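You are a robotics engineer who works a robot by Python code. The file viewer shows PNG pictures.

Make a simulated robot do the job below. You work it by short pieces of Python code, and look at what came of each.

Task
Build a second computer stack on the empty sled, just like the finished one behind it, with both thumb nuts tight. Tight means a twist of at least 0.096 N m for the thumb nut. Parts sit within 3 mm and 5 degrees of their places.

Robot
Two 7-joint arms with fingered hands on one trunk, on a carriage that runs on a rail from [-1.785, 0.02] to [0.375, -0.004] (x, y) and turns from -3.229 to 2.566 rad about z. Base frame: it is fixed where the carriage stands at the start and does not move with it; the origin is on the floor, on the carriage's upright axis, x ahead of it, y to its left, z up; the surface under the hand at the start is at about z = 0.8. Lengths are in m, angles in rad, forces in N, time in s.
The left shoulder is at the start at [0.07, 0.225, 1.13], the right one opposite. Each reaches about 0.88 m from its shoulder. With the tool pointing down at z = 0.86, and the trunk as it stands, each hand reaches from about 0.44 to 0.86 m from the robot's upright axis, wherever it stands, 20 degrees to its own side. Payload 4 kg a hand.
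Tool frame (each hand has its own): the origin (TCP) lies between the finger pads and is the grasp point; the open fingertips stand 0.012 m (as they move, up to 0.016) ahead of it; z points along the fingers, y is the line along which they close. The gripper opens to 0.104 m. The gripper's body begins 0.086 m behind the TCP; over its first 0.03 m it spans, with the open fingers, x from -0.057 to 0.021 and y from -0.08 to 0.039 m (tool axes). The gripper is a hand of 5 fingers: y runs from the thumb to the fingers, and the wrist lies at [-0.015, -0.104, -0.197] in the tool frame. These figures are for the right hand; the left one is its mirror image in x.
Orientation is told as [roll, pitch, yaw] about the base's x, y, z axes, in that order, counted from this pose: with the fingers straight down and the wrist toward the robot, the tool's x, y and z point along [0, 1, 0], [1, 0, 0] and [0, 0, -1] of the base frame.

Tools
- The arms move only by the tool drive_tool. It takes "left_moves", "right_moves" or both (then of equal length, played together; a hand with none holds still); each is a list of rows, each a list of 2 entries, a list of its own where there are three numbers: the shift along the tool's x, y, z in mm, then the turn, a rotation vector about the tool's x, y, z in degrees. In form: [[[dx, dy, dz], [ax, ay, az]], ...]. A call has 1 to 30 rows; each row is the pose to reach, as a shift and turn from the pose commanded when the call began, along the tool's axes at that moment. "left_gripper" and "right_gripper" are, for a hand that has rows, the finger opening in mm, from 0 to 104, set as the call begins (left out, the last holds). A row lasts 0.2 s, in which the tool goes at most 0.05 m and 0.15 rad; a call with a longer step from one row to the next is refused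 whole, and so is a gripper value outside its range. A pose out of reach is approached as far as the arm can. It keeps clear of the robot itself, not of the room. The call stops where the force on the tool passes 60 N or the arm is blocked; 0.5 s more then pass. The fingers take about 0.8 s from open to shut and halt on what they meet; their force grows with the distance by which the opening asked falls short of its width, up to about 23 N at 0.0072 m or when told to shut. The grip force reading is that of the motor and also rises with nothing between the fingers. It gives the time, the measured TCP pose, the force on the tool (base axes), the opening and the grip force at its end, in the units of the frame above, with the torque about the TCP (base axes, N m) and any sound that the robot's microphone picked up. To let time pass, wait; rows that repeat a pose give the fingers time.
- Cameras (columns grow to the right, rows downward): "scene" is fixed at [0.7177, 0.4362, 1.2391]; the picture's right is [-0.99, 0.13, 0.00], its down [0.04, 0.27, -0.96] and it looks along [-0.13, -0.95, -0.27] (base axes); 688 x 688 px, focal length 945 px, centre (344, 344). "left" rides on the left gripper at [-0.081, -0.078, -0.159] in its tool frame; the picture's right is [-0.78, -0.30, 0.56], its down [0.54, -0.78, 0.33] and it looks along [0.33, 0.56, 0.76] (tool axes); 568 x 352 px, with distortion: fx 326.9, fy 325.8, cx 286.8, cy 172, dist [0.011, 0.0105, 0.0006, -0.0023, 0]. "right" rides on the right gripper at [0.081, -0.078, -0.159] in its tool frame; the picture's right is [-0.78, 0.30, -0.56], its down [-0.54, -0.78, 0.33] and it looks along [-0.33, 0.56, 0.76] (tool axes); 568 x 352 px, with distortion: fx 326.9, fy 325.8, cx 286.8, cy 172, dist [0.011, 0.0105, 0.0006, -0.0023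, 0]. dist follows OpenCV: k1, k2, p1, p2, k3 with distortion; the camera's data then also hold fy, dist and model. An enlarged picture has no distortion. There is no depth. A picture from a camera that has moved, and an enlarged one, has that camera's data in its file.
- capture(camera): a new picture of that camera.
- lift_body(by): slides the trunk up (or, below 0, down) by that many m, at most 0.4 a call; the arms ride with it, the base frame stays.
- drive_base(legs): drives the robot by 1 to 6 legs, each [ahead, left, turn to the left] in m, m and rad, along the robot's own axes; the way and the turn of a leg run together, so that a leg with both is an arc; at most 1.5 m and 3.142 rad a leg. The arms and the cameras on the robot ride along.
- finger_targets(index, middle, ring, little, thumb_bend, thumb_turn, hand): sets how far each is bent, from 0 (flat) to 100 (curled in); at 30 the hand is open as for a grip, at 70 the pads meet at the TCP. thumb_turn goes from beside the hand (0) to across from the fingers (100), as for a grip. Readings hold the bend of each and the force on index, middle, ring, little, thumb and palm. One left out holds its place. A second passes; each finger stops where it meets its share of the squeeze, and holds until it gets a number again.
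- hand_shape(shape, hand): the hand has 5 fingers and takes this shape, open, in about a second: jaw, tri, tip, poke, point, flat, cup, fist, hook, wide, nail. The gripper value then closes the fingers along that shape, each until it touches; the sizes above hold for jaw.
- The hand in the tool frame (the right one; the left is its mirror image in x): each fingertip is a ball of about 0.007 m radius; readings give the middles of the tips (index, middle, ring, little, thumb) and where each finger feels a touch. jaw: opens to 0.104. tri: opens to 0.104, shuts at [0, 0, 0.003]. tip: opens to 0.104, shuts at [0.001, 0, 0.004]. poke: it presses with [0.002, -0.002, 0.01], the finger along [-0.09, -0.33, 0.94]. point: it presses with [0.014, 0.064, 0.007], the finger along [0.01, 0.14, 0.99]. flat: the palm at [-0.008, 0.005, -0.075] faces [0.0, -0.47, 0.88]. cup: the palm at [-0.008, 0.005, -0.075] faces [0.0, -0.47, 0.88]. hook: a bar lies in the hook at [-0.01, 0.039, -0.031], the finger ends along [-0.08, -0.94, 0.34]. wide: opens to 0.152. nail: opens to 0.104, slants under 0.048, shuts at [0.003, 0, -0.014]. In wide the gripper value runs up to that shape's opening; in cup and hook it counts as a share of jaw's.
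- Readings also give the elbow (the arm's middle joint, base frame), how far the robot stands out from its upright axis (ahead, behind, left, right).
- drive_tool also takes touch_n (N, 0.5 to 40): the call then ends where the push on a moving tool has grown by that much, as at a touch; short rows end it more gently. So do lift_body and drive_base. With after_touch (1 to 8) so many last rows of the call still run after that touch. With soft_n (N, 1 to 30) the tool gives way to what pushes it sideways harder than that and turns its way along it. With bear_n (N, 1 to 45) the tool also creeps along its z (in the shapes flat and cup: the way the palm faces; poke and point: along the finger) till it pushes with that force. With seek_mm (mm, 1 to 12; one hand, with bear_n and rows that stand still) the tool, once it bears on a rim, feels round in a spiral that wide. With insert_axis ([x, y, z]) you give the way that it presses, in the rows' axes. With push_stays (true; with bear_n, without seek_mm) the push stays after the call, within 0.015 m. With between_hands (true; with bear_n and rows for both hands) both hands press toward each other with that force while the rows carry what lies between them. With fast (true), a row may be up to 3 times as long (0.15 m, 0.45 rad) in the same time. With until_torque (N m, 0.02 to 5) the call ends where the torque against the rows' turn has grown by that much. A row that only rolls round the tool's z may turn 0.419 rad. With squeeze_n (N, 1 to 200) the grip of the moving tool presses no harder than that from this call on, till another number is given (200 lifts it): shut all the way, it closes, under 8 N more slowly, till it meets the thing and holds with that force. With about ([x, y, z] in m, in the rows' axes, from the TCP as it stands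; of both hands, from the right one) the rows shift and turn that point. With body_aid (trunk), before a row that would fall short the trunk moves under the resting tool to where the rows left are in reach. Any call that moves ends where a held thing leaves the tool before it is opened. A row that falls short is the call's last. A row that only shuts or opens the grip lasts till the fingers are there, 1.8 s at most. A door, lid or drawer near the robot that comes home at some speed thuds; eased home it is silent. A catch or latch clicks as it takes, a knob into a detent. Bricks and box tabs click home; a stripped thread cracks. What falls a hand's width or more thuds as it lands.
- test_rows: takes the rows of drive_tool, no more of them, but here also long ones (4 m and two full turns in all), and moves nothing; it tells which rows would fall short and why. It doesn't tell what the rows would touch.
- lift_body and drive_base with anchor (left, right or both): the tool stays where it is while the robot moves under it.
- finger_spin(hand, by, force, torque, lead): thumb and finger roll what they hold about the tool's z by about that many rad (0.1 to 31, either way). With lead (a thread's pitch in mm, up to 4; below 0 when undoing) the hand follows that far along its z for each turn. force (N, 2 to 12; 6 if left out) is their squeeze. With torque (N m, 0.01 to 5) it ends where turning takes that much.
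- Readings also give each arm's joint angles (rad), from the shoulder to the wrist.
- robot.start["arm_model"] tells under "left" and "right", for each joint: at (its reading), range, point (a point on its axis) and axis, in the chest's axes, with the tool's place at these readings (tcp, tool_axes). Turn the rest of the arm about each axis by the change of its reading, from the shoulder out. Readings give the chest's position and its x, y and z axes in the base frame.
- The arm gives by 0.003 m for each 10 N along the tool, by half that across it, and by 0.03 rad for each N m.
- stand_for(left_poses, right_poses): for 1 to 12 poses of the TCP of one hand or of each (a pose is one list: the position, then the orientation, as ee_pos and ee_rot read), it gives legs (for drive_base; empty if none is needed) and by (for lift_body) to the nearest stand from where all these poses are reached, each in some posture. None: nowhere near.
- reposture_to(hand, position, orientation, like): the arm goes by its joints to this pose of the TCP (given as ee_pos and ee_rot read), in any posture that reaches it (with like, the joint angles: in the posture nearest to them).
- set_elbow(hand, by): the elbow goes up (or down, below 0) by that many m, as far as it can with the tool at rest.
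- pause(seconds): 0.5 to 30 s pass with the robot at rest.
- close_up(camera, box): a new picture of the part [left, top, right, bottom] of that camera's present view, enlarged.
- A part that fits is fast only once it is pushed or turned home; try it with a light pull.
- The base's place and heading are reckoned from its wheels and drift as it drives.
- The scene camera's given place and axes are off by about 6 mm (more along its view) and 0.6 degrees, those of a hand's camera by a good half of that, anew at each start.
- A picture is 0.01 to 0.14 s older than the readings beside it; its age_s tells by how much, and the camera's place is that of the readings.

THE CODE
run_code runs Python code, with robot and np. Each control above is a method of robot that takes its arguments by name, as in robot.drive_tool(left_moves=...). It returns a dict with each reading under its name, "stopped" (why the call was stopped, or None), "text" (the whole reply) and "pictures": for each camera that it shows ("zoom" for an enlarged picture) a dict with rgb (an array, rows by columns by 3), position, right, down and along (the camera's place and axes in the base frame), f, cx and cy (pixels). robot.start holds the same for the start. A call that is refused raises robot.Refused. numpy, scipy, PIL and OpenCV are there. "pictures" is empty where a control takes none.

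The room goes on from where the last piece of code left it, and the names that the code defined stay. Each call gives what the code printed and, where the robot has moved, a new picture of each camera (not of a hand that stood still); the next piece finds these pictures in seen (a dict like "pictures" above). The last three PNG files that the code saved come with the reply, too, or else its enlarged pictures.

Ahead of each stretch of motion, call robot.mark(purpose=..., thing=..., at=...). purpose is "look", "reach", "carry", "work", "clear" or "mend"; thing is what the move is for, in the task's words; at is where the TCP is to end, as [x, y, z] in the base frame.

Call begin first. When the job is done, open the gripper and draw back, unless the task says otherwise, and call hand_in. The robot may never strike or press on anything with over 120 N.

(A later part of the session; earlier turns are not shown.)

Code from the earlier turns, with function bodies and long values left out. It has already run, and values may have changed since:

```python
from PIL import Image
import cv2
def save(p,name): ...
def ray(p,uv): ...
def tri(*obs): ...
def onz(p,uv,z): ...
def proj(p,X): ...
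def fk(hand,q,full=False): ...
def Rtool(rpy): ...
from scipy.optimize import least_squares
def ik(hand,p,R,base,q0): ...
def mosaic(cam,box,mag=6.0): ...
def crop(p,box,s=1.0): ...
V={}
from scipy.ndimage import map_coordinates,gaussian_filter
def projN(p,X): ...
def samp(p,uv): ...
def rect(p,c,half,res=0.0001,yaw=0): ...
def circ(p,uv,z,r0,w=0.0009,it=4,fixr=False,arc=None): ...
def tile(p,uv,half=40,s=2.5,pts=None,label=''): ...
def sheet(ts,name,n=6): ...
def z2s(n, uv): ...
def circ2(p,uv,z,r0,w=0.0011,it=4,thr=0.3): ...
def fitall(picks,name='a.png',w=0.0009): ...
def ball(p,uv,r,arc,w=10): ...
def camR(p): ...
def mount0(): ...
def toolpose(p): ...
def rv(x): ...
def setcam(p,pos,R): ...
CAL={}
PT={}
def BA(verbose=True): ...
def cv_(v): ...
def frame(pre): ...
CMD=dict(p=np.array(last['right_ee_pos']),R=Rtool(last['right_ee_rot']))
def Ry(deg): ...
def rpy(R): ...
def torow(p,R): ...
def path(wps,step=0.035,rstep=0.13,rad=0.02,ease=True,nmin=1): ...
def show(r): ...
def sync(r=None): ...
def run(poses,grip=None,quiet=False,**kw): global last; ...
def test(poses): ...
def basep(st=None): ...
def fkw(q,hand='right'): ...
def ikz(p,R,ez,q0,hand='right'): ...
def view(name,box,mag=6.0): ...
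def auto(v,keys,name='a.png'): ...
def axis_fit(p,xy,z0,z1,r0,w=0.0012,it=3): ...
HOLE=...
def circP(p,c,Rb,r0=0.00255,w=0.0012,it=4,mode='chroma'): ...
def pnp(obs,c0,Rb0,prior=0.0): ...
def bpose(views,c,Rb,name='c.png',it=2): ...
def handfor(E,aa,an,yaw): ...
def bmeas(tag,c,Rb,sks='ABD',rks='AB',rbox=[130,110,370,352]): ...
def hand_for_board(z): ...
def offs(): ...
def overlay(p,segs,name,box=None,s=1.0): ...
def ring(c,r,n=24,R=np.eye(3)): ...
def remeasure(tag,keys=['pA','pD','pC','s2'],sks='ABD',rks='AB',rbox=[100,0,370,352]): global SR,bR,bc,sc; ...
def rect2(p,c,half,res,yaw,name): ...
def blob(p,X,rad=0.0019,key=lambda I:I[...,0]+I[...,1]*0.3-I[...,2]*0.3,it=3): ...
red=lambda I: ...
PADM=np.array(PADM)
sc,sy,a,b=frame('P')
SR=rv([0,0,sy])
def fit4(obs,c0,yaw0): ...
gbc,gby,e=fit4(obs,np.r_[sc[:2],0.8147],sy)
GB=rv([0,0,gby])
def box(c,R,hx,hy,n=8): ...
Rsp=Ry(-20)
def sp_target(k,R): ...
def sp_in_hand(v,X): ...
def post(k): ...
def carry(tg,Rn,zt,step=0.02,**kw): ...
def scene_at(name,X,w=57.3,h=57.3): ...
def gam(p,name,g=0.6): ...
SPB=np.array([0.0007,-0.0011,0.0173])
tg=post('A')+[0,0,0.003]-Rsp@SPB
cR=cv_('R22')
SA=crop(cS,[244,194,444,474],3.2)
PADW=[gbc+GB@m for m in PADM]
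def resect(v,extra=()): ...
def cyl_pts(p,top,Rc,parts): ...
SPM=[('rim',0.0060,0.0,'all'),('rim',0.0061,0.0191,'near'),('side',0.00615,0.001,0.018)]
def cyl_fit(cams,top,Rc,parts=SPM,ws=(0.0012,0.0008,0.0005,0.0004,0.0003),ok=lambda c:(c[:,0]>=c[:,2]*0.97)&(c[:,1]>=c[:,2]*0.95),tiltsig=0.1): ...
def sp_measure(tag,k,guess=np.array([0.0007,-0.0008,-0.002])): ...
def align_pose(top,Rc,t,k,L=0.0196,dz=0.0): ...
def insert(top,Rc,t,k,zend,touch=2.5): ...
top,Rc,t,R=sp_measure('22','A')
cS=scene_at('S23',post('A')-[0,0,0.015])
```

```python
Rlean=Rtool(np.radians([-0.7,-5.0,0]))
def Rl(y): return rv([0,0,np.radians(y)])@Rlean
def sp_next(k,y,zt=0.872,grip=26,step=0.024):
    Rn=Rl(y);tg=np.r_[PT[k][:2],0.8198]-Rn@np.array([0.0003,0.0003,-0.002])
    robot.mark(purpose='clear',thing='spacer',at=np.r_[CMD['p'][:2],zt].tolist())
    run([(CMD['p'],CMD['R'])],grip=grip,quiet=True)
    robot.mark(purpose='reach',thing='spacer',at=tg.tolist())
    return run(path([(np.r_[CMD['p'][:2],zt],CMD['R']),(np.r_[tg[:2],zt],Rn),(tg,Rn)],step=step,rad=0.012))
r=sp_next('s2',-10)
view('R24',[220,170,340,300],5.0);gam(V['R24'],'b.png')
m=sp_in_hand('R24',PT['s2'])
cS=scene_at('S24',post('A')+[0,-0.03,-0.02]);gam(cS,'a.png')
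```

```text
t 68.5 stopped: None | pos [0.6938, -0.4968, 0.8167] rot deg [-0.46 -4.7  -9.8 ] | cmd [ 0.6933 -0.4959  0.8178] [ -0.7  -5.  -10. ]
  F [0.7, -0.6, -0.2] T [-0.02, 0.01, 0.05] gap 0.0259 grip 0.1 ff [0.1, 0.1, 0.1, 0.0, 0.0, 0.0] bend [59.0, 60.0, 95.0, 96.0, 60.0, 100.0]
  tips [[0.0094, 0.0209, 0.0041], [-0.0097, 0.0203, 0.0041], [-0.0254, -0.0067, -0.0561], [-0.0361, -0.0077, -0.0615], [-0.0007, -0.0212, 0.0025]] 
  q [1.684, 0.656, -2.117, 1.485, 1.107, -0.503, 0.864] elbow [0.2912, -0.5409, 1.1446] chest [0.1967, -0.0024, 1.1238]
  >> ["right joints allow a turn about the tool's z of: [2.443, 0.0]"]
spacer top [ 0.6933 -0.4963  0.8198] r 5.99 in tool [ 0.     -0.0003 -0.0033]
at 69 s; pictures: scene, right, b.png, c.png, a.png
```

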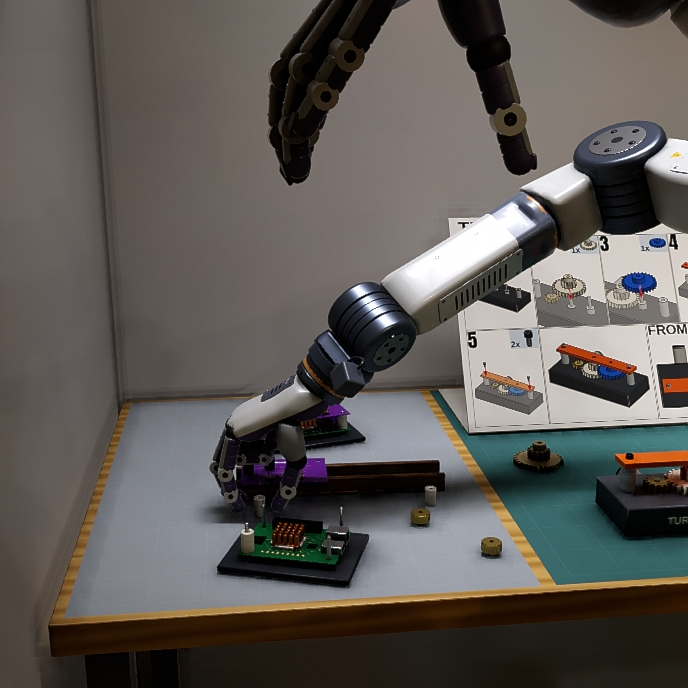

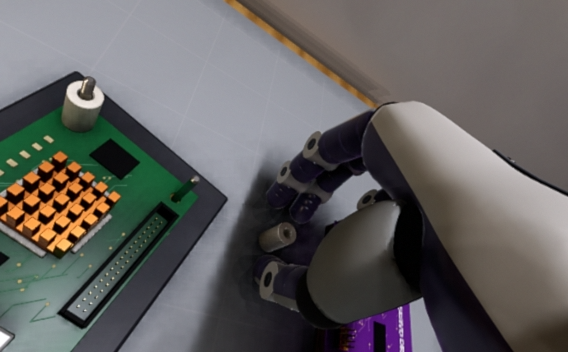

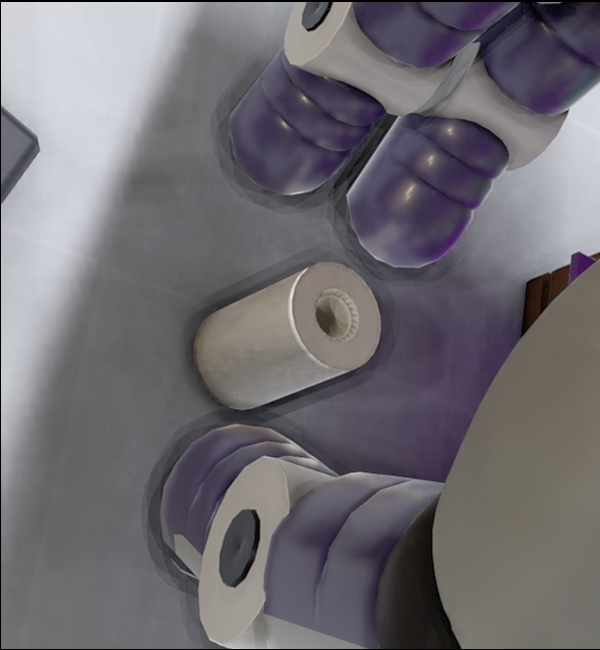

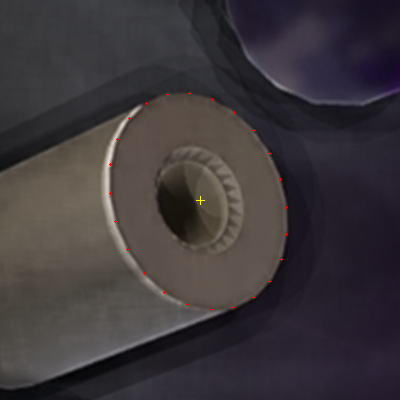

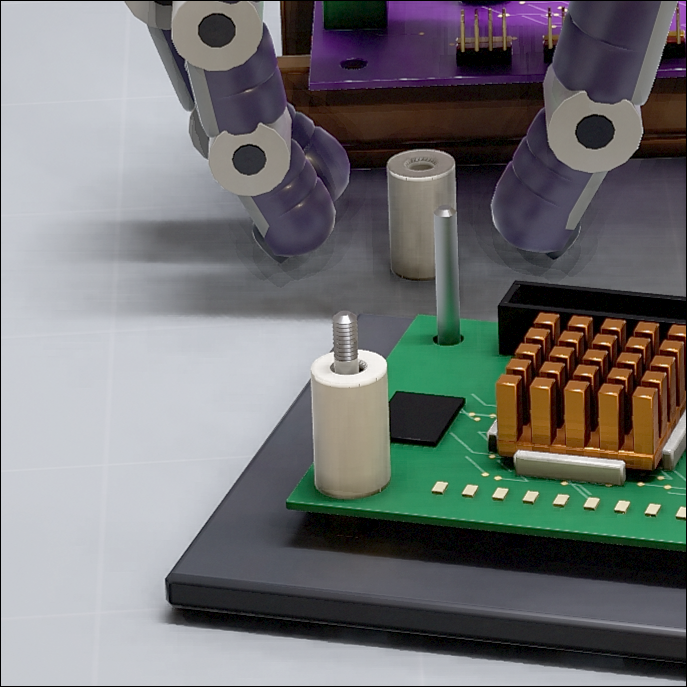

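```python
def sp_grab(m):
    d=m-np.array([0.0003,0.0003,-0.0024]);q=(CMD['p']+CMD['R']@d,CMD['R'])
    r=run([q]*4,grip=0,squeeze_n=4);return r
def sp_measure(tag,k,guess=np.array([0.0006,-0.0007,-0.002])):
    cS=scene_at('S'+tag,post(k)+[0,0,0.008]);view('R'+tag,[40,40,370,352],4.0)
    cR,t,R=resect('R'+tag)
    top,Rc=cyl_fit([cS,cR],t+R@guess,np.eye(3),ws=(0.002,0.0015,0.0012,0.0008,0.0005,0.0004,0.0003))
    bot=top-Rc[:,2]*0.0196
    print('top in tool',R.T@(top-t),'axis tilt deg',np.degrees(Rc[:2,2]),'bottom - post mm',(bot-post(k))*1000)
    return top,Rc,t,R
SPB=np.array([0.0006,-0.0007,-0.002])+Rl(0).T@np.array([0,0,-0.0196])
def sp_carry(k,y,zt=0.879,step=0.02):
    Rn=Rl(y);tg=post(k)+[0,0,0.0035]-Rn@SPB
    robot.mark(purpose='carry',thing='spacer',at=[float(tg[0]),float(tg[1]),0.839])
    return carry(tg,Rn,zt,step)
r=sp_grab(m)
ff=r['right_finger forces']
if min(ff[0],ff[1],ff[4])>0.8:
    r=sp_carry('B',-10,zt=0.873)
    top,Rc,t,R=sp_measure('25','B')
```

```text
t 69.8 stopped: None | pos [0.6938, -0.4965, 0.8168] rot deg [-0.46 -4.7  -9.8 ] | cmd [ 0.6926 -0.496   0.8186] [ -0.7  -5.  -10. ]
  F [-0.1, 0.6, -0.4] T [0.01, -0.01, -0.03] gap 0.0034 grip 2.3 ff [1.5, 1.8, 0.0, 0.0, 2.7, 0.0] bend [70.0, 69.0, 96.0, 97.0, 67.0, 100.0]
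  tips [[0.0099, 0.0046, 0.0042], [-0.0088, 0.009, 0.0039], [-0.0254, -0.0067, -0.0561], [-0.0361, -0.0077, -0.0615], [-0.0002, -0.0116, 0.0032]] 
  q [1.686, 0.658, -2.119, 1.485, 1.112, -0.504, 0.859] elbow [0.2907, -0.5409, 1.1482] chest [0.1966, -0.0022, 1.1238]
  >> ['right_mean force: [0.03, -0.47, 0.22]', 'right_touch: [[0.0039, 0.0022, 0.0038], [-0.006, 0.004, 0.0035], -, -, [-0.0011, -0.0058, 0.0034]]', "right joints allow a turn about the tool's z of: [2.443, 0.0]"]
t 72.3 stopped: None | pos [0.6916, -0.435, 0.8602] rot deg [-0.34 -4.7  -9.8 ] | cmd [ 0.692  -0.4352  0.8605] [ -0.7  -5.  -10. ]
  F [0.8, 0.4, 0.3] T [0.0, -0.07, 0.02] gap 0.0052 grip 3.4 ff [1.4, 2.3, 0.1, 0.0, 3.2, 0.0] bend [70.0, 69.0, 99.0, 100.0, 66.0, 100.0]
  tips [[0.0099, 0.0046, 0.0042], [-0.0088, 0.009, 0.0039], [-0.0248, -0.0063, -0.061], [-0.0368, -0.0069, -0.0672], [-0.0001, -0.0108, 0.0015]] 
  q [1.772, 0.632, -2.087, 1.66, 1.026, -0.654, 1.047] elbow [0.2937, -0.534, 1.1704] chest [0.1972, -0.0027, 1.1234]
  >> ['right_touch: [[0.004, 0.0021, 0.0036], [-0.0063, 0.0047, 0.0027], -, -, [0.0005, -0.0041, 0.0023]]', "right joints allow a turn about the tool's z of: [2.793, -0.175]"]
resect 9 [ 0.3836 -0.2235 -0.8165 -0.122   0.0842  0.1019] rms 0.01771522378946952
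top in tool [-0.0009  0.0011 -0.003 ] axis tilt deg [ 0.2712 -0.9614] bottom - post mm [ 1.4506 -1.1242  3.6307]
at 72 s; pictures: scene, right, c.png
```

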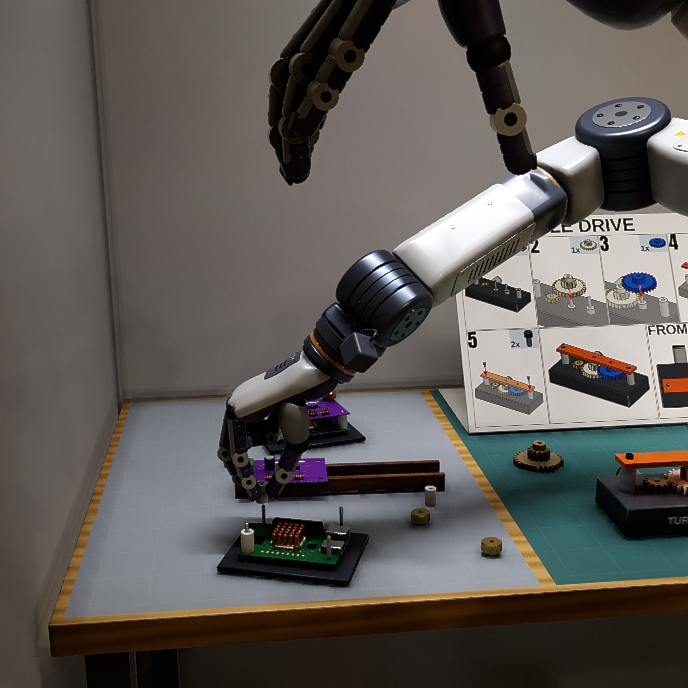

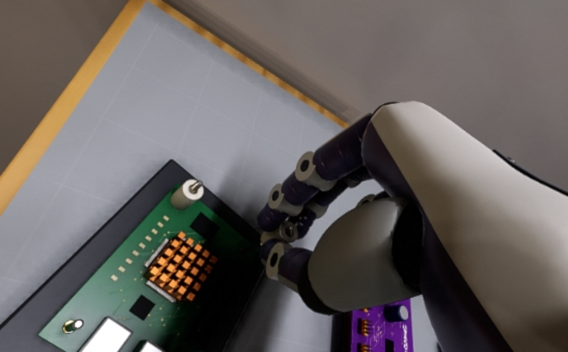

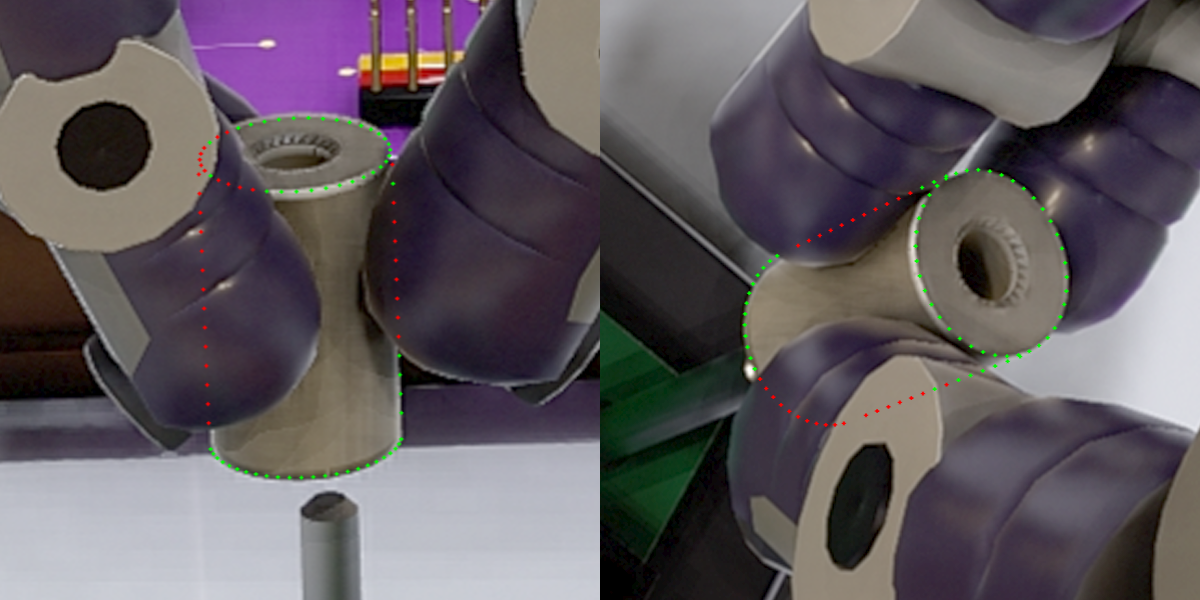

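```python
r=insert(top,Rc,t,'B',0.821)
cS=scene_at('S26',post('B')-[0,0,0.012]);gam(cS,'a.png')
Rn=Rl(-25);tg=np.r_[PT['s4'][:2],0.818]
test([(np.r_[CMD['p'][:2],0.872],CMD['R']),(np.r_[tg[:2],0.872],Rn),(tg,Rn),(np.r_[tg[:2],0.879],Rn),(post('C')+[0,0,0.034],Rl(-20)),(post('C'),Rl(-20))])
```

```text
t 74.5 stopped: None | pos [0.6908, -0.4333, 0.8383] rot deg [-1.43 -5.21 -9.63] | cmd [ 0.6905 -0.4338  0.8385] [-1.6  -5.43 -9.92]
  F [-0.3, -0.7, 0.5] T [0.0, 0.03, -0.05] gap 0.0016 grip 3.1 ff [1.7, 2.6, 0.1, 0.0, 3.3, 0.1] bend [69.0, 68.0, 99.0, 100.0, 68.0, 100.0]
  tips [[0.0085, 0.0069, 0.0039], [-0.0088, 0.009, 0.0039], [-0.0248, -0.0063, -0.061], [-0.0368, -0.0069, -0.0672], [0.0014, -0.0109, 0.0025]] 
  q [1.717, 0.628, -2.077, 1.662, 0.923, -0.66, 1.107] elbow [0.2977, -0.5352, 1.1545] chest [0.1971, -0.0029, 1.1235]
  >> ['right_touch: [[0.0033, 0.0022, 0.0039], [-0.005, 0.0046, 0.0042], -, -, [0.0006, -0.0078, 0.006]]', "right joints allow a turn about the tool's z of: [2.967, -0.349]"]
every row is in reach
right fingertips at the last pose, as now bent (base frame): [[0.625, -0.401, 0.841], [0.622, -0.419, 0.841], [0.597, -0.426, 0.905], [0.592, -0.437, 0.911], [0.606, -0.403, 0.841]]
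at 75 s; pictures: scene, right, a.png
```

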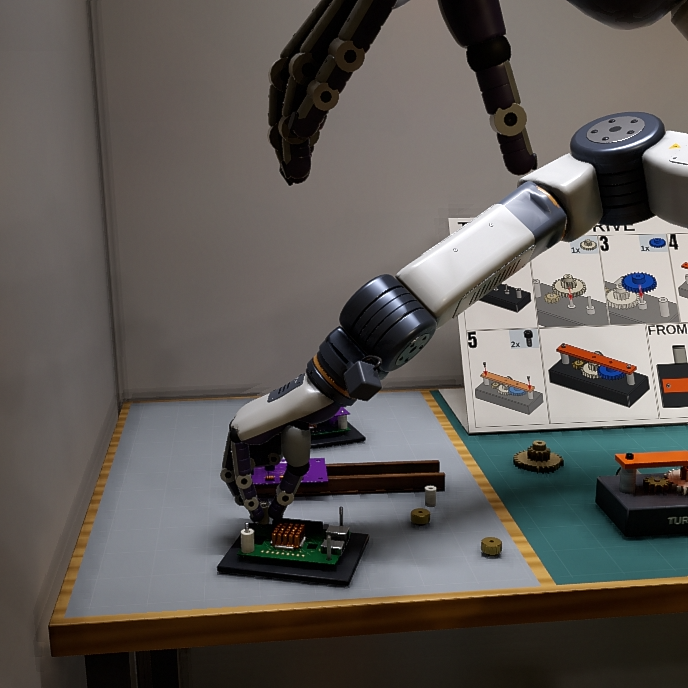

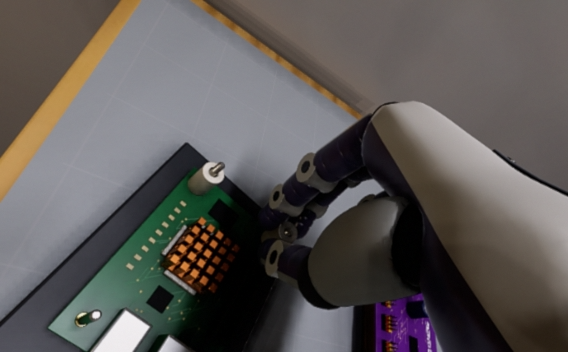

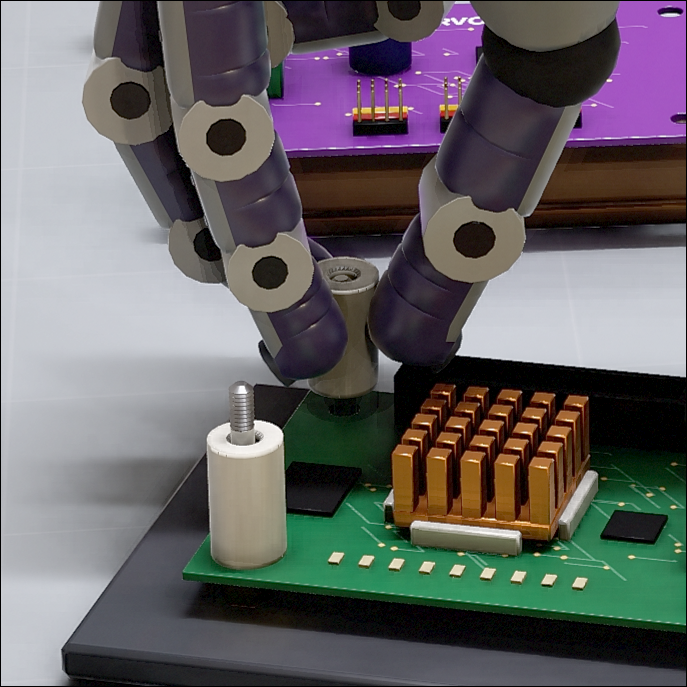

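```python
r=sp_next('s4',-25,step=0.028)
view('R27',[220,170,340,300],5.0);gam(V['R27'],'b.png')
m=sp_in_hand('R27',PT['s4'])
```

```text
t 79.2 stopped: None | pos [0.7241, -0.6356, 0.817] rot deg [ -0.63  -4.81 -24.75] | cmd [ 0.7244 -0.635   0.8178] [ -0.7  -5.  -25. ]
  F [-0.6, 0.1, 0.2] T [0.04, 0.03, 0.01] gap 0.0251 grip 0.0 ff [0.0, 0.0, 0.1, 0.1, 0.0, 0.0] bend [59.0, 60.0, 95.0, 96.0, 60.0, 100.0]
  tips [[0.0089, 0.02, 0.0038], [-0.0088, 0.0193, 0.0047], [-0.0251, -0.008, -0.0567], [-0.0363, -0.0086, -0.0617], [-0.0003, -0.0212, 0.0029]] 
  q [1.571, 0.565, -2.04, 0.965, 1.487, -0.508, 0.506] elbow [0.3172, -0.5245, 1.1195] chest [0.1964, -0.0035, 1.1271]
  >> ["right joints allow a turn about the tool's z of: [1.396, 0.0]"]
spacer top [ 0.7244 -0.6351  0.8198] r 6.0 in tool [ 0.0006  0.0008 -0.0024]
at 79 s; pictures: scene, right, b.png, c.png
```

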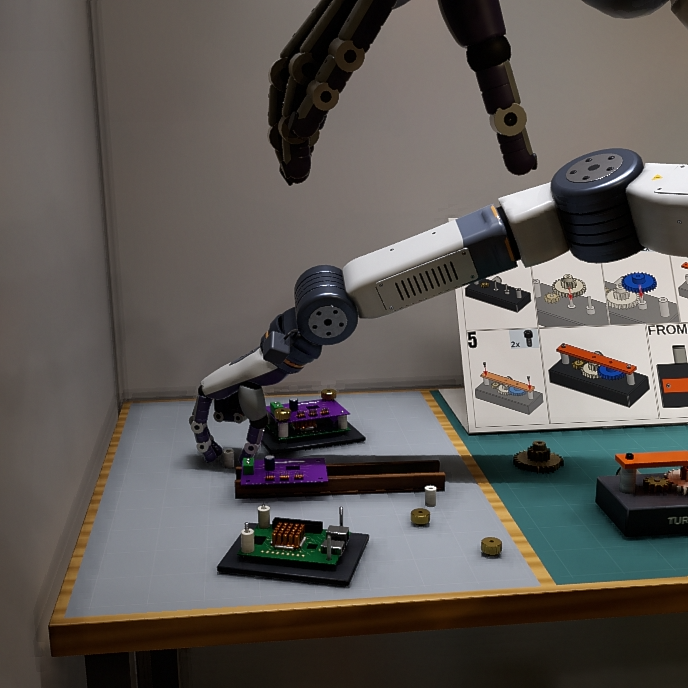

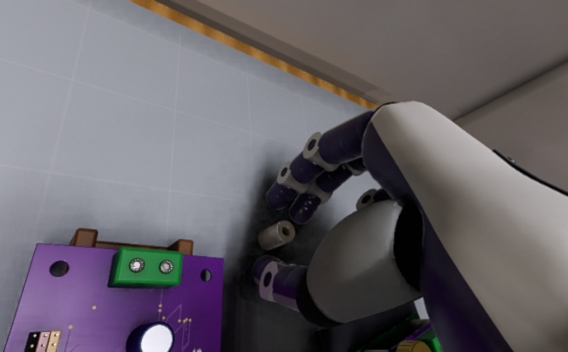

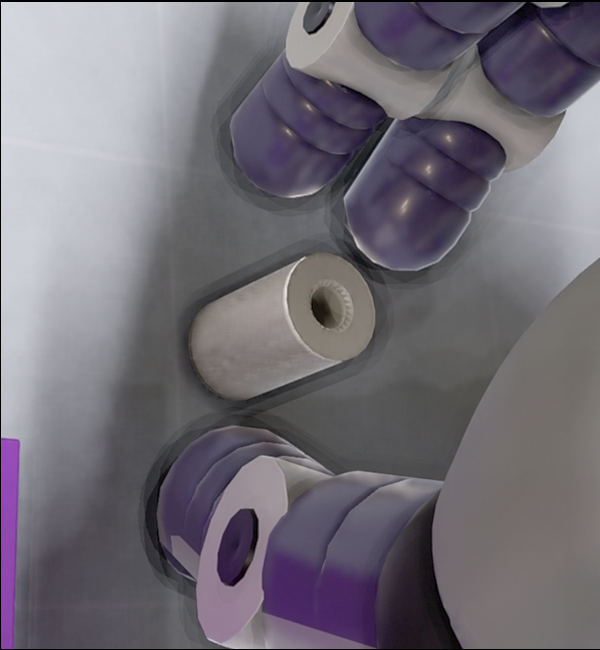

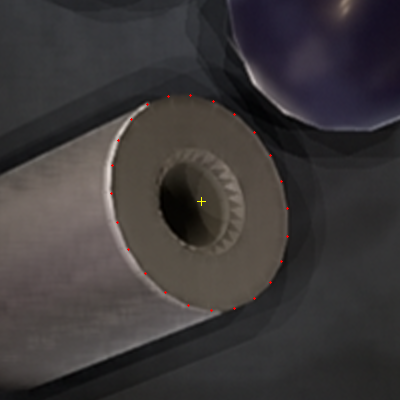

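```python
SPB=np.array([0.0,0.0,-0.0024])+Rl(0).T@np.array([0,0,-0.0196])
r=sp_grab(m)
ff=r['right_finger forces']
if min(ff[0],ff[1],ff[4])>0.8:
    r=sp_carry('C',-25,zt=0.879,step=0.026)
    top,Rc,t,R=sp_measure('28','C',guess=np.array([0,0,-0.0024]))
```

```text
t 80.8 stopped: None | pos [0.7259, -0.6363, 0.8172] rot deg [ -0.63  -4.81 -24.75] | cmd [ 0.7249 -0.635   0.8178] [ -0.7  -5.  -25. ]
  F [0.0, 0.0, -0.4] T [0.03, 0.02, 0.01] gap 0.0009 grip 3.5 ff [2.4, 3.4, 0.0, 0.0, 4.3, 0.0] bend [70.0, 68.0, 98.0, 98.0, 69.0, 100.0]
  tips [[0.009, 0.0057, 0.0034], [-0.0084, 0.0087, 0.004], [-0.0251, -0.0068, -0.059], [-0.0359, -0.0073, -0.0657], [-0.0004, -0.0112, 0.0024]] 
  q [1.569, 0.562, -2.037, 0.956, 1.491, -0.508, 0.499] elbow [0.3177, -0.5252, 1.1151] chest [0.1963, -0.0035, 1.1271]
  >> ['right_mean force: [-0.1, 0.09, -0.16]', 'right_touch: [[0.004, 0.0028, 0.0036], [-0.0043, 0.0052, 0.0041], -, -, [0.0014, -0.0053, 0.0036]]', "right joints allow a turn about the tool's z of: [1.396, 0.0]"]
t 84.8 stopped: None | pos [0.6152, -0.4072, 0.8655] rot deg [ -0.63  -4.81 -24.75] | cmd [ 0.6163 -0.4071  0.8656] [ -0.7  -5.  -25. ]
  F [-0.3, 0.5, 0.2] T [0.04, 0.01, -0.01] gap 0.0008 grip 4.1 ff [1.4, 3.1, 0.0, 0.0, 3.6, 0.0] bend [70.0, 69.0, 100.0, 100.0, 69.0, 100.0]
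  tips [[0.009, 0.0057, 0.0042], [-0.0087, 0.0075, 0.0044], [-0.0252, -0.0046, -0.0617], [-0.0368, -0.008, -0.0681], [0.0011, -0.0107, 0.0027]] 
  q [1.822, 0.719, -2.108, 2.009, 0.777, -0.993, 1.546] elbow [0.2659, -0.5461, 1.1818] chest [0.1963, -0.0026, 1.1248]
  >> ['right_touch: [[0.004, 0.0036, 0.0037], [-0.0053, 0.0051, 0.0044], -, -, [-0.0007, -0.0043, 0.0044]]', "right joints allow a turn about the tool's z of: [1.92, -0.698]"]
resect 9 [ 0.5553  0.128  -0.1845  0.0931  0.2024  0.3092] rms 0.020059595497484116
top in tool [-0.001   0.0016 -0.0026] axis tilt deg [-1.4774  0.4401] bottom - post mm [ 1.0602 -1.4844  3.4775]
at 85 s; pictures: scene, right, c.png
```

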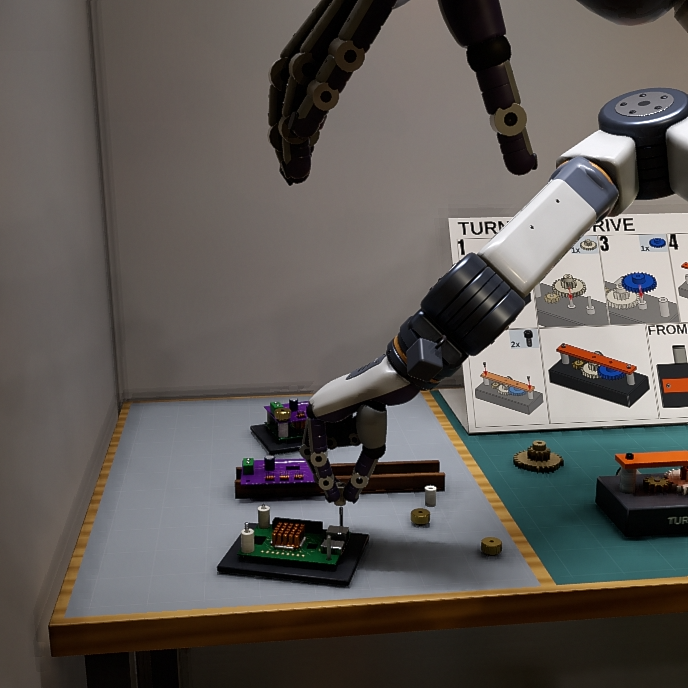

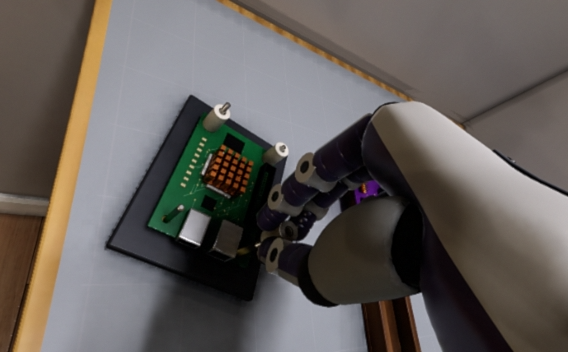

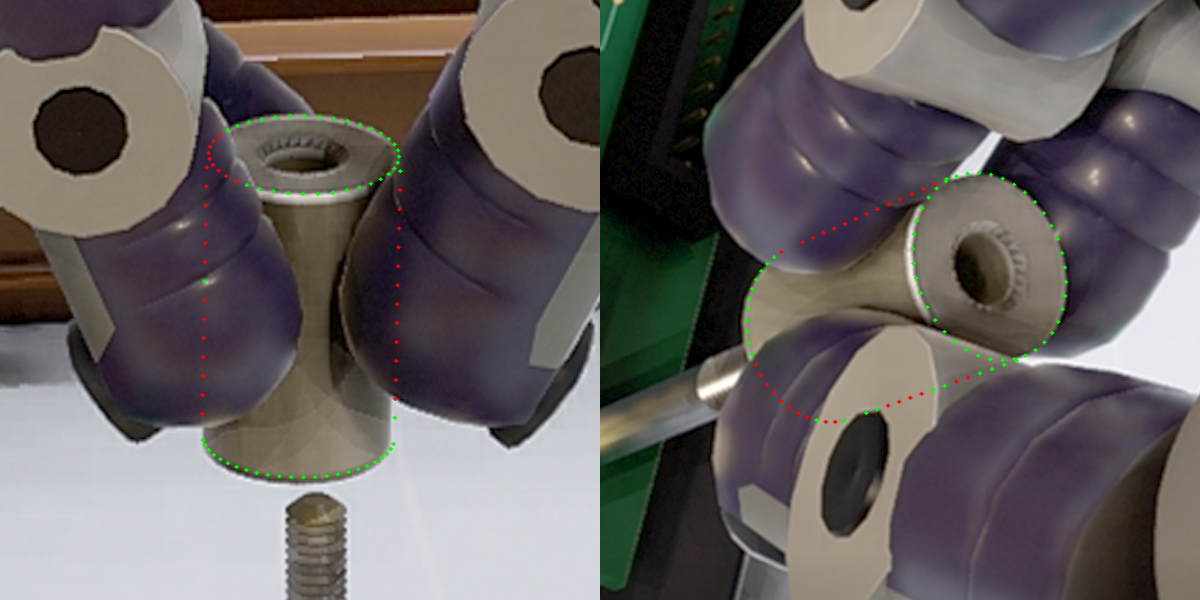

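```python
r=insert(top,Rc,t,'C',0.826)
cS=scene_at('S29',post('C')-[0,0,0.012]);gam(cS,'a.png')
Rn=Rl(-8);tg=np.r_[PT['s3'][:2],0.818]
test([(np.r_[CMD['p'][:2],0.872],CMD['R']),(np.r_[tg[:2],0.872],Rn),(tg,Rn),(np.r_[tg[:2],0.879],Rn),(post('D')+[0,0,0.034],Rl(-20)),(post('D'),Rl(-20))])
```

```text
t 87.0 stopped: None | pos [0.6158, -0.4064, 0.8424] rot deg [ -1.09  -3.32 -24.64] | cmd [ 0.6157 -0.4057  0.8433] [ -0.93  -3.47 -24.98]
  F [0.3, 0.1, -0.8] T [-0.04, 0.0, 0.0] gap 0.0025 grip 2.4 ff [1.5, 3.0, 0.0, 0.1, 3.5, 0.0] bend [70.0, 69.0, 99.0, 100.0, 68.0, 100.0]
  tips [[0.009, 0.0057, 0.0042], [-0.009, 0.0091, 0.0038], [-0.0249, -0.005, -0.0609], [-0.036, -0.0074, -0.0667], [0.0001, -0.0095, 0.003]] 
  q [1.789, 0.693, -2.129, 1.977, 0.761, -0.977, 1.559] elbow [0.2737, -0.5417, 1.1715] chest [0.1964, -0.0026, 1.1248]
  >> ['right_touch: [[0.0036, 0.0039, 0.0041], [-0.0048, 0.0048, 0.003], -, -, [0.0002, -0.0043, 0.0024]]', "right joints allow a turn about the tool's z of: [1.92, -0.698]"]
every row is in reach
right fingertips at the last pose, as now bent (base frame): [[0.642, -0.352, 0.835], [0.64, -0.37, 0.836], [0.616, -0.378, 0.9], [0.61, -0.387, 0.905], [0.625, -0.355, 0.835]]
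at 87 s; pictures: scene, right, a.png
```

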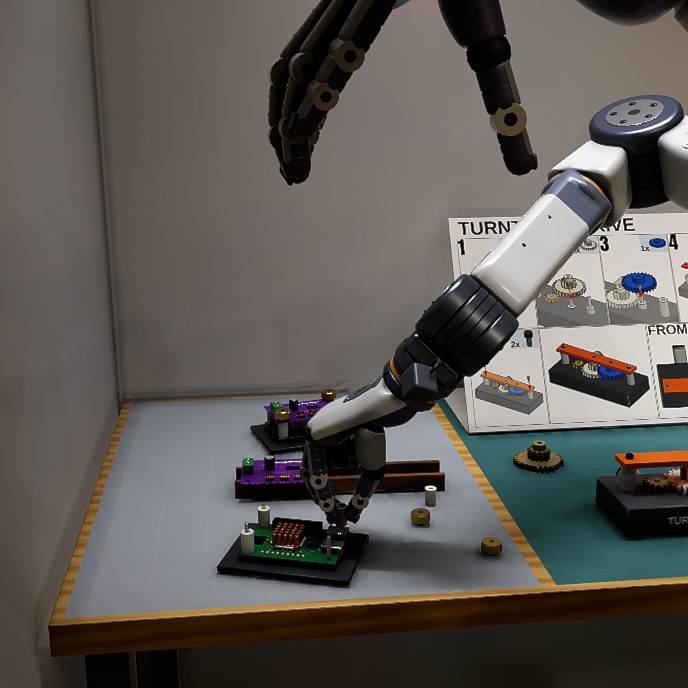

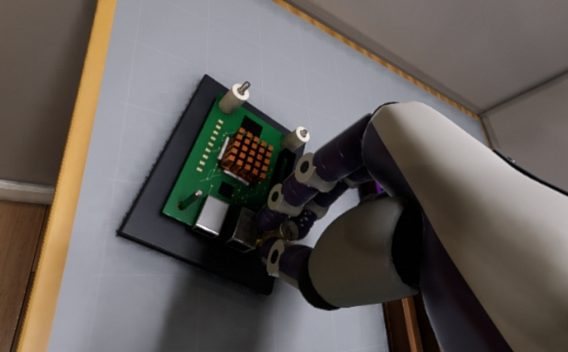

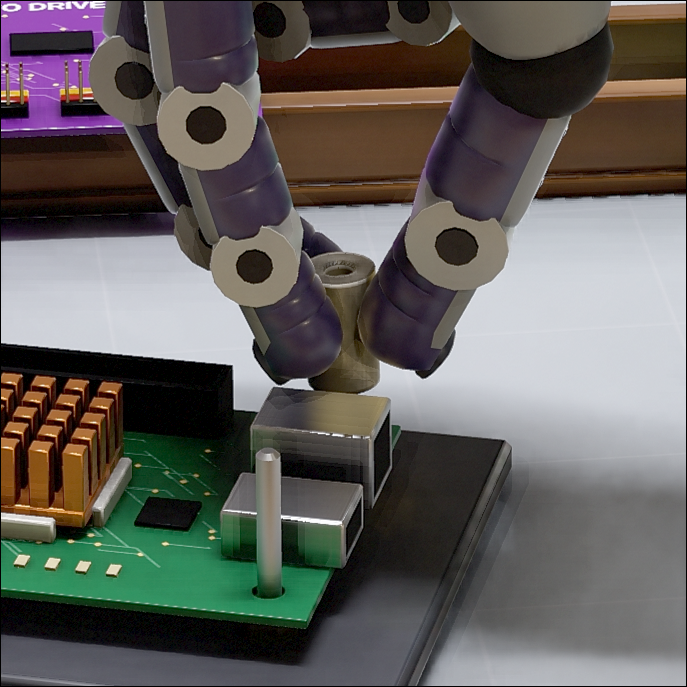

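```python
r=sp_next('s3',-8,step=0.026,zt=0.874)
view('R30',[220,170,340,300],5.0)
m=sp_in_hand('R30',PT['s3'])
cS=scene_at('S30',np.r_[sc[:2],0.825],w=75);gam(cS,'a.png',0.8)
```

```text
t 91.2 stopped: None | pos [0.5075, -0.4939, 0.8192] rot deg [-0.52 -4.7  -8.08] | cmd [ 0.5072 -0.4938  0.8178] [-0.7 -5.  -8. ]
  F [-0.1, 0.3, -0.3] T [0.03, 0.0, -0.03] gap 0.0282 grip 0.0 ff [0.0, 0.0, 0.1, 0.0, 0.0, 0.0] bend [60.0, 60.0, 95.0, 96.0, 59.0, 100.0]
  tips [[0.0086, 0.0197, 0.004], [-0.009, 0.0211, 0.0038], [-0.0249, -0.0067, -0.0553], [-0.0358, -0.0078, -0.0625], [-0.0002, -0.021, 0.0028]] 
  q [1.744, 1.213, -2.164, 2.066, 0.799, -0.588, 0.897] elbow [0.1038, -0.5724, 1.1376] chest [0.1964, -0.0026, 1.1248]
  >> ["right joints allow a turn about the tool's z of: [2.269, -0.175]"]
spacer top [ 0.5069 -0.4945  0.8198] r 5.99 in tool [-0.0008 -0.0005 -0.0009]
at 91 s; pictures: scene, right, c.png, a.png
```

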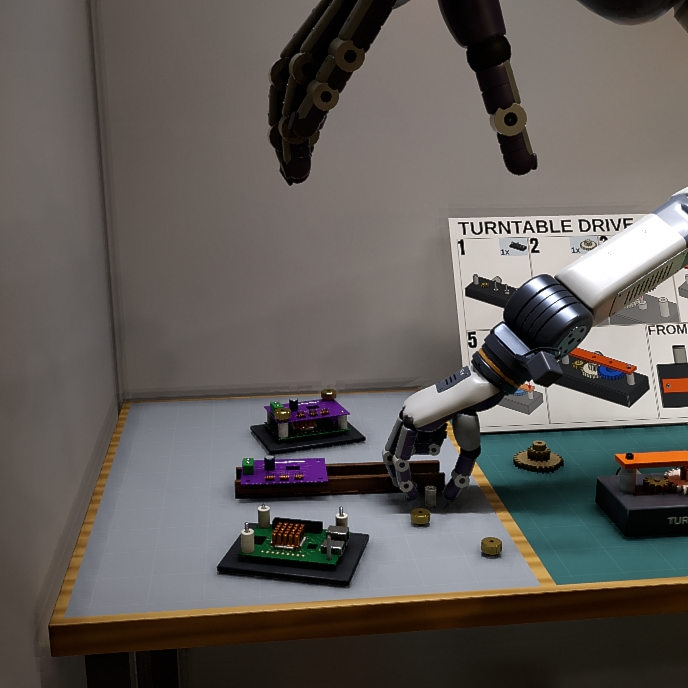

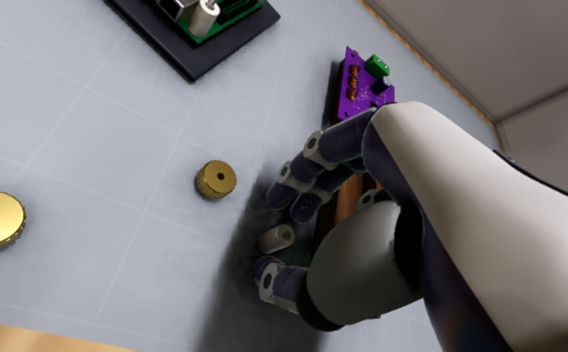

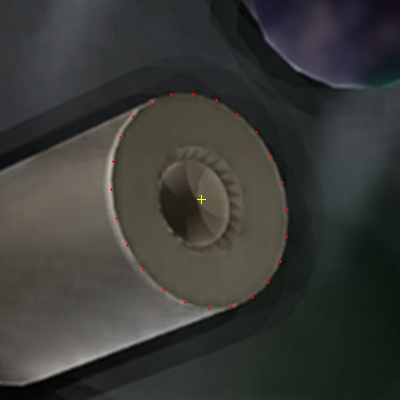

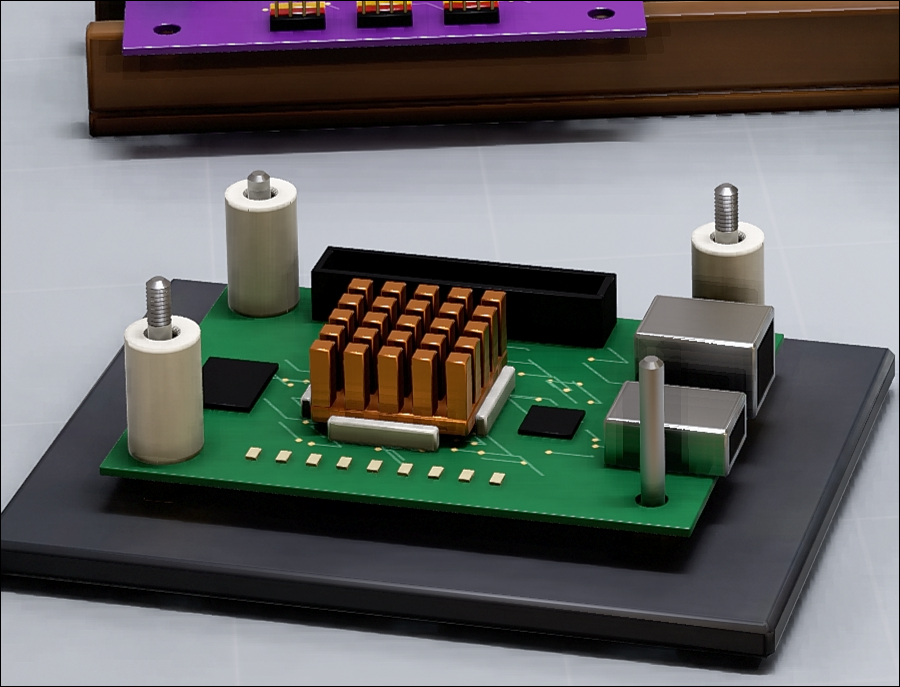

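```python
SPB=np.array([-0.0008,0.0012,-0.0026])+Rl(0).T@np.array([0,0,-0.0196])
r=sp_grab(m)
ff=r['right_finger forces']
if min(ff[0],ff[1],ff[4])>0.8:
    r=sp_carry('D',-20,zt=0.879,step=0.026)
    top,Rc,t,R=sp_measure('31','D',guess=np.array([-0.0005,0.001,-0.0024]))
    cR,_,_=resect('R31');pp=post('D')
    n,o,rr=axis_fit(cR,pp[:2],0.820,0.834,0.00195,w=0.0008);print('post seen off by',(o-n@pp[:2])*1000,n,rr)
    segs=[ring(np.r_[pp[:2],z],0.00195) for z in(0.8153,0.838)]+[box(gbc,GB,0.048,0.034,60)]
    u=projN(cR,np.r_[pp[:2],0.83]);overlay(cR,segs,'b.png',[u[0]-150,u[1]-120,u[0]+150,u[1]+120],3)
```

```text
t 92.4 stopped: None | pos [0.5069, -0.4961, 0.8164] rot deg [-0.57 -4.81 -8.08] | cmd [ 0.5064 -0.4949  0.8163] [-0.7 -5.  -8. ]
  F [-0.3, -0.3, 0.4] T [0.0, -0.02, 0.03] gap 0.0021 grip 1.8 ff [0.9, 0.9, 0.0, 0.1, 1.3, 0.1] bend [68.0, 70.0, 95.0, 96.0, 67.0, 100.0]
  tips [[0.0094, 0.0059, 0.0051], [-0.009, 0.0073, 0.0039], [-0.0249, -0.0067, -0.0553], [-0.0358, -0.0078, -0.0625], [0.0001, -0.0126, 0.0026]] 
  q [1.74, 1.216, -2.164, 2.063, 0.798, -0.581, 0.894] elbow [0.1049, -0.5697, 1.1377] chest [0.1963, -0.0025, 1.1248]
  >> ['right_mean force: [0.08, 0.17, 0.32]', 'right_touch: [[0.0052, 0.0021, 0.004], [-0.0046, 0.003, 0.0044], -, -, [0.0004, -0.0052, 0.004]]', "right joints allow a turn about the tool's z of: [2.269, -0.175]"]
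t 96.0 stopped: None | pos [0.6344, -0.3557, 0.861] rot deg [ -0.46  -4.98 -19.82] | cmd [ 0.6333 -0.3571  0.8597] [ -0.7  -5.  -20. ]
  F [-0.1, 0.5, -0.3] T [0.02, -0.02, -0.04] gap 0.0017 grip 4.3 ff [2.3, 1.5, 0.0, 0.0, 3.9, 0.0] bend [68.0, 70.0, 100.0, 100.0, 67.0, 100.0]
  tips [[0.0105, 0.0059, 0.005], [-0.009, 0.0073, 0.0039], [-0.0247, -0.0062, -0.0616], [-0.0366, -0.0071, -0.0669], [-0.0001, -0.0111, 0.0029]] 
  q [1.644, 0.649, -1.92, 1.995, 0.724, -1.089, 1.477] elbow [0.2958, -0.5404, 1.1444] chest [0.1965, -0.0023, 1.1298]
  >> ['right_touch: [[0.0062, 0.0019, 0.0032], [-0.0051, 0.0026, 0.004], -, -, [0.0001, -0.0044, 0.0027]]', "right joints allow a turn about the tool's z of: [1.92, -0.698]"]
resect 2 [-0.3192  0.017  -0.2009  0.0281  0.1206 -0.0167] rms 0.010136985343180444
top in tool [-0.0001  0.0014 -0.0014] axis tilt deg [1.9148 0.5797] bottom - post mm [0.4313 1.6826 3.0784]
resect 2 [-0.3192  0.017  -0.2009  0.0281  0.1206 -0.0167] rms 0.010136985343180444
post seen off by -0.10999995288157871 [0.8937 0.4488] 0.0019099999999999998
at 96 s; pictures: scene, right, c.png, b.png
```

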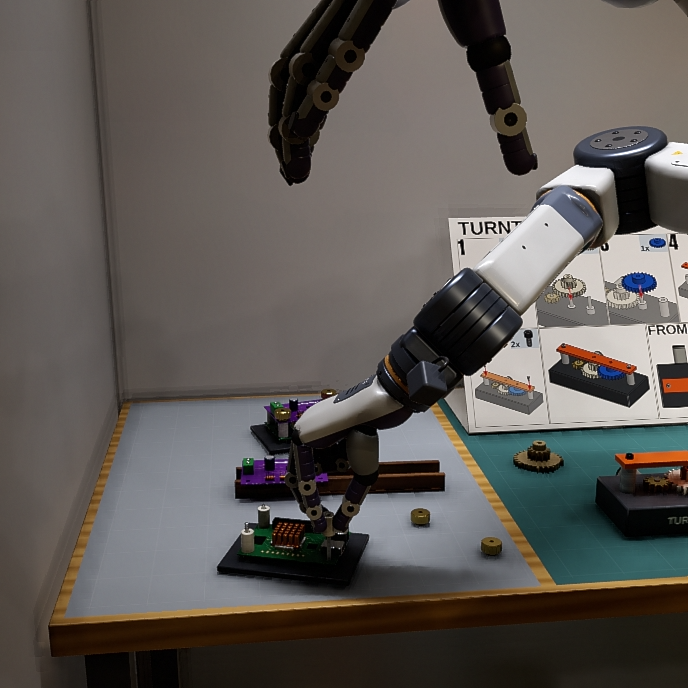

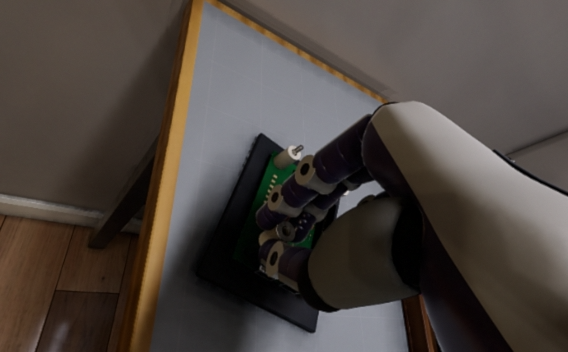

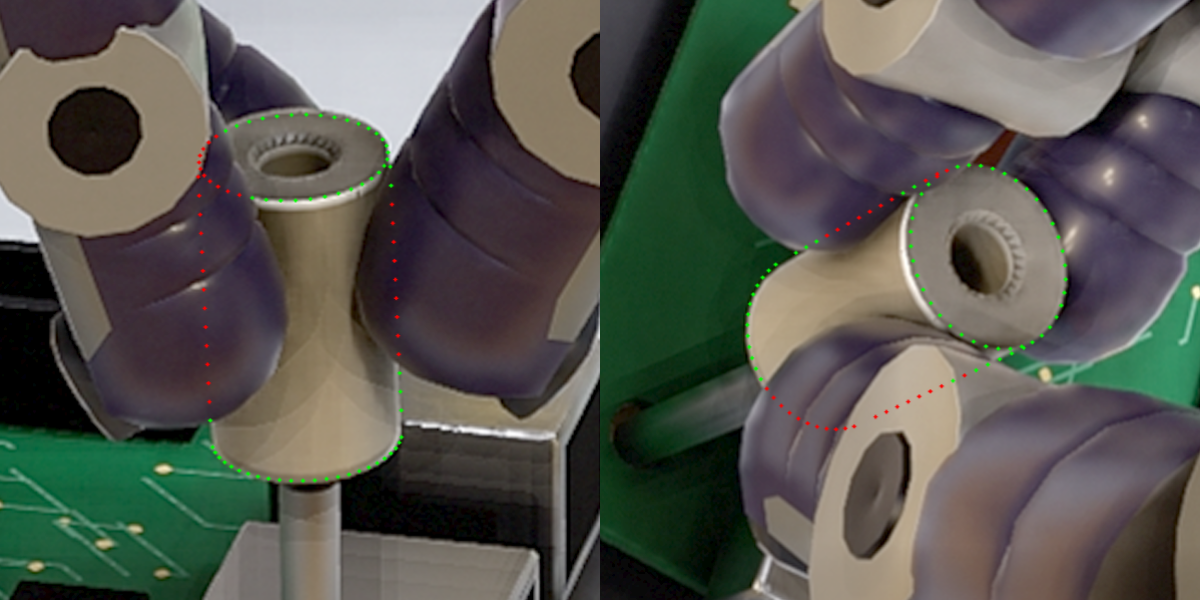

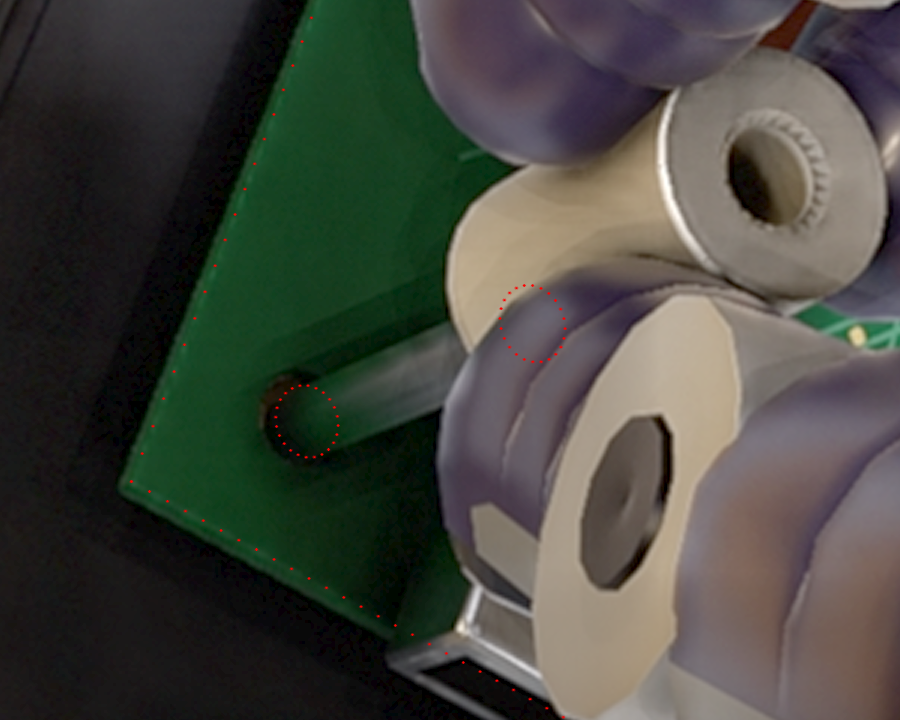

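```python
r=insert(top,Rc,t,'D',0.8225)
cS=scene_at('S32',post('D')-[0,0,0.012]);gam(cS,'a.png')
pc,py,a,b=frame('p');print(pc,np.degrees(py),a,b)
Rg=Ry(np.degrees(py)-90);gp=np.r_[pc[:2],0.8212]
test([(np.r_[CMD['p'][:2],0.875],CMD['R']),(np.r_[gp[:2],0.875],Rg),(gp,Rg),(np.r_[gp[:2],0.875],Rg),(np.r_[sc[:2],0.87],Ry(-112)),(np.r_[sc[:2],0.835],Ry(-112))])
```

```text
t 98.1 stopped: None | pos [0.6319, -0.3592, 0.8396] rot deg [  0.46  -6.53 -19.88] | cmd [ 0.6323 -0.3589  0.8398] [  0.51  -6.6  -20.12]
  F [0.8, 0.4, -0.5] T [0.04, -0.01, 0.04] gap 0.0017 grip 3.9 ff [2.9, 1.9, 0.0, 0.0, 3.5, 0.0] bend [68.0, 70.0, 100.0, 100.0, 67.0, 100.0]
  tips [[0.0105, 0.0059, 0.005], [-0.009, 0.0073, 0.0039], [-0.0247, -0.0062, -0.0616], [-0.0366, -0.0071, -0.0669], [-0.0001, -0.0111, 0.0029]] 
  q [1.585, 0.668, -1.925, 1.997, 0.625, -1.063, 1.518] elbow [0.2888, -0.5425, 1.1263] chest [0.1964, -0.0025, 1.1298]
  >> ['right_touch: [[0.0052, 0.0038, 0.0044], [-0.0048, 0.0027, 0.0046], -, -, [-0.0002, -0.0049, 0.0027]]', "right joints allow a turn about the tool's z of: [1.92, -0.698]"]
[ 0.6627 -0.5595  0.8224] -3.249876041139685 0.07989656704598952 0.0520752467750955
every row is in reach
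right fingertips at the last pose, as now bent (base frame): [[0.67, -0.406, 0.829], [0.652, -0.4, 0.83], [0.642, -0.382, 0.896], [0.631, -0.376, 0.901], [0.667, -0.386, 0.831]]
at 98 s; pictures: scene, right, a.png
```

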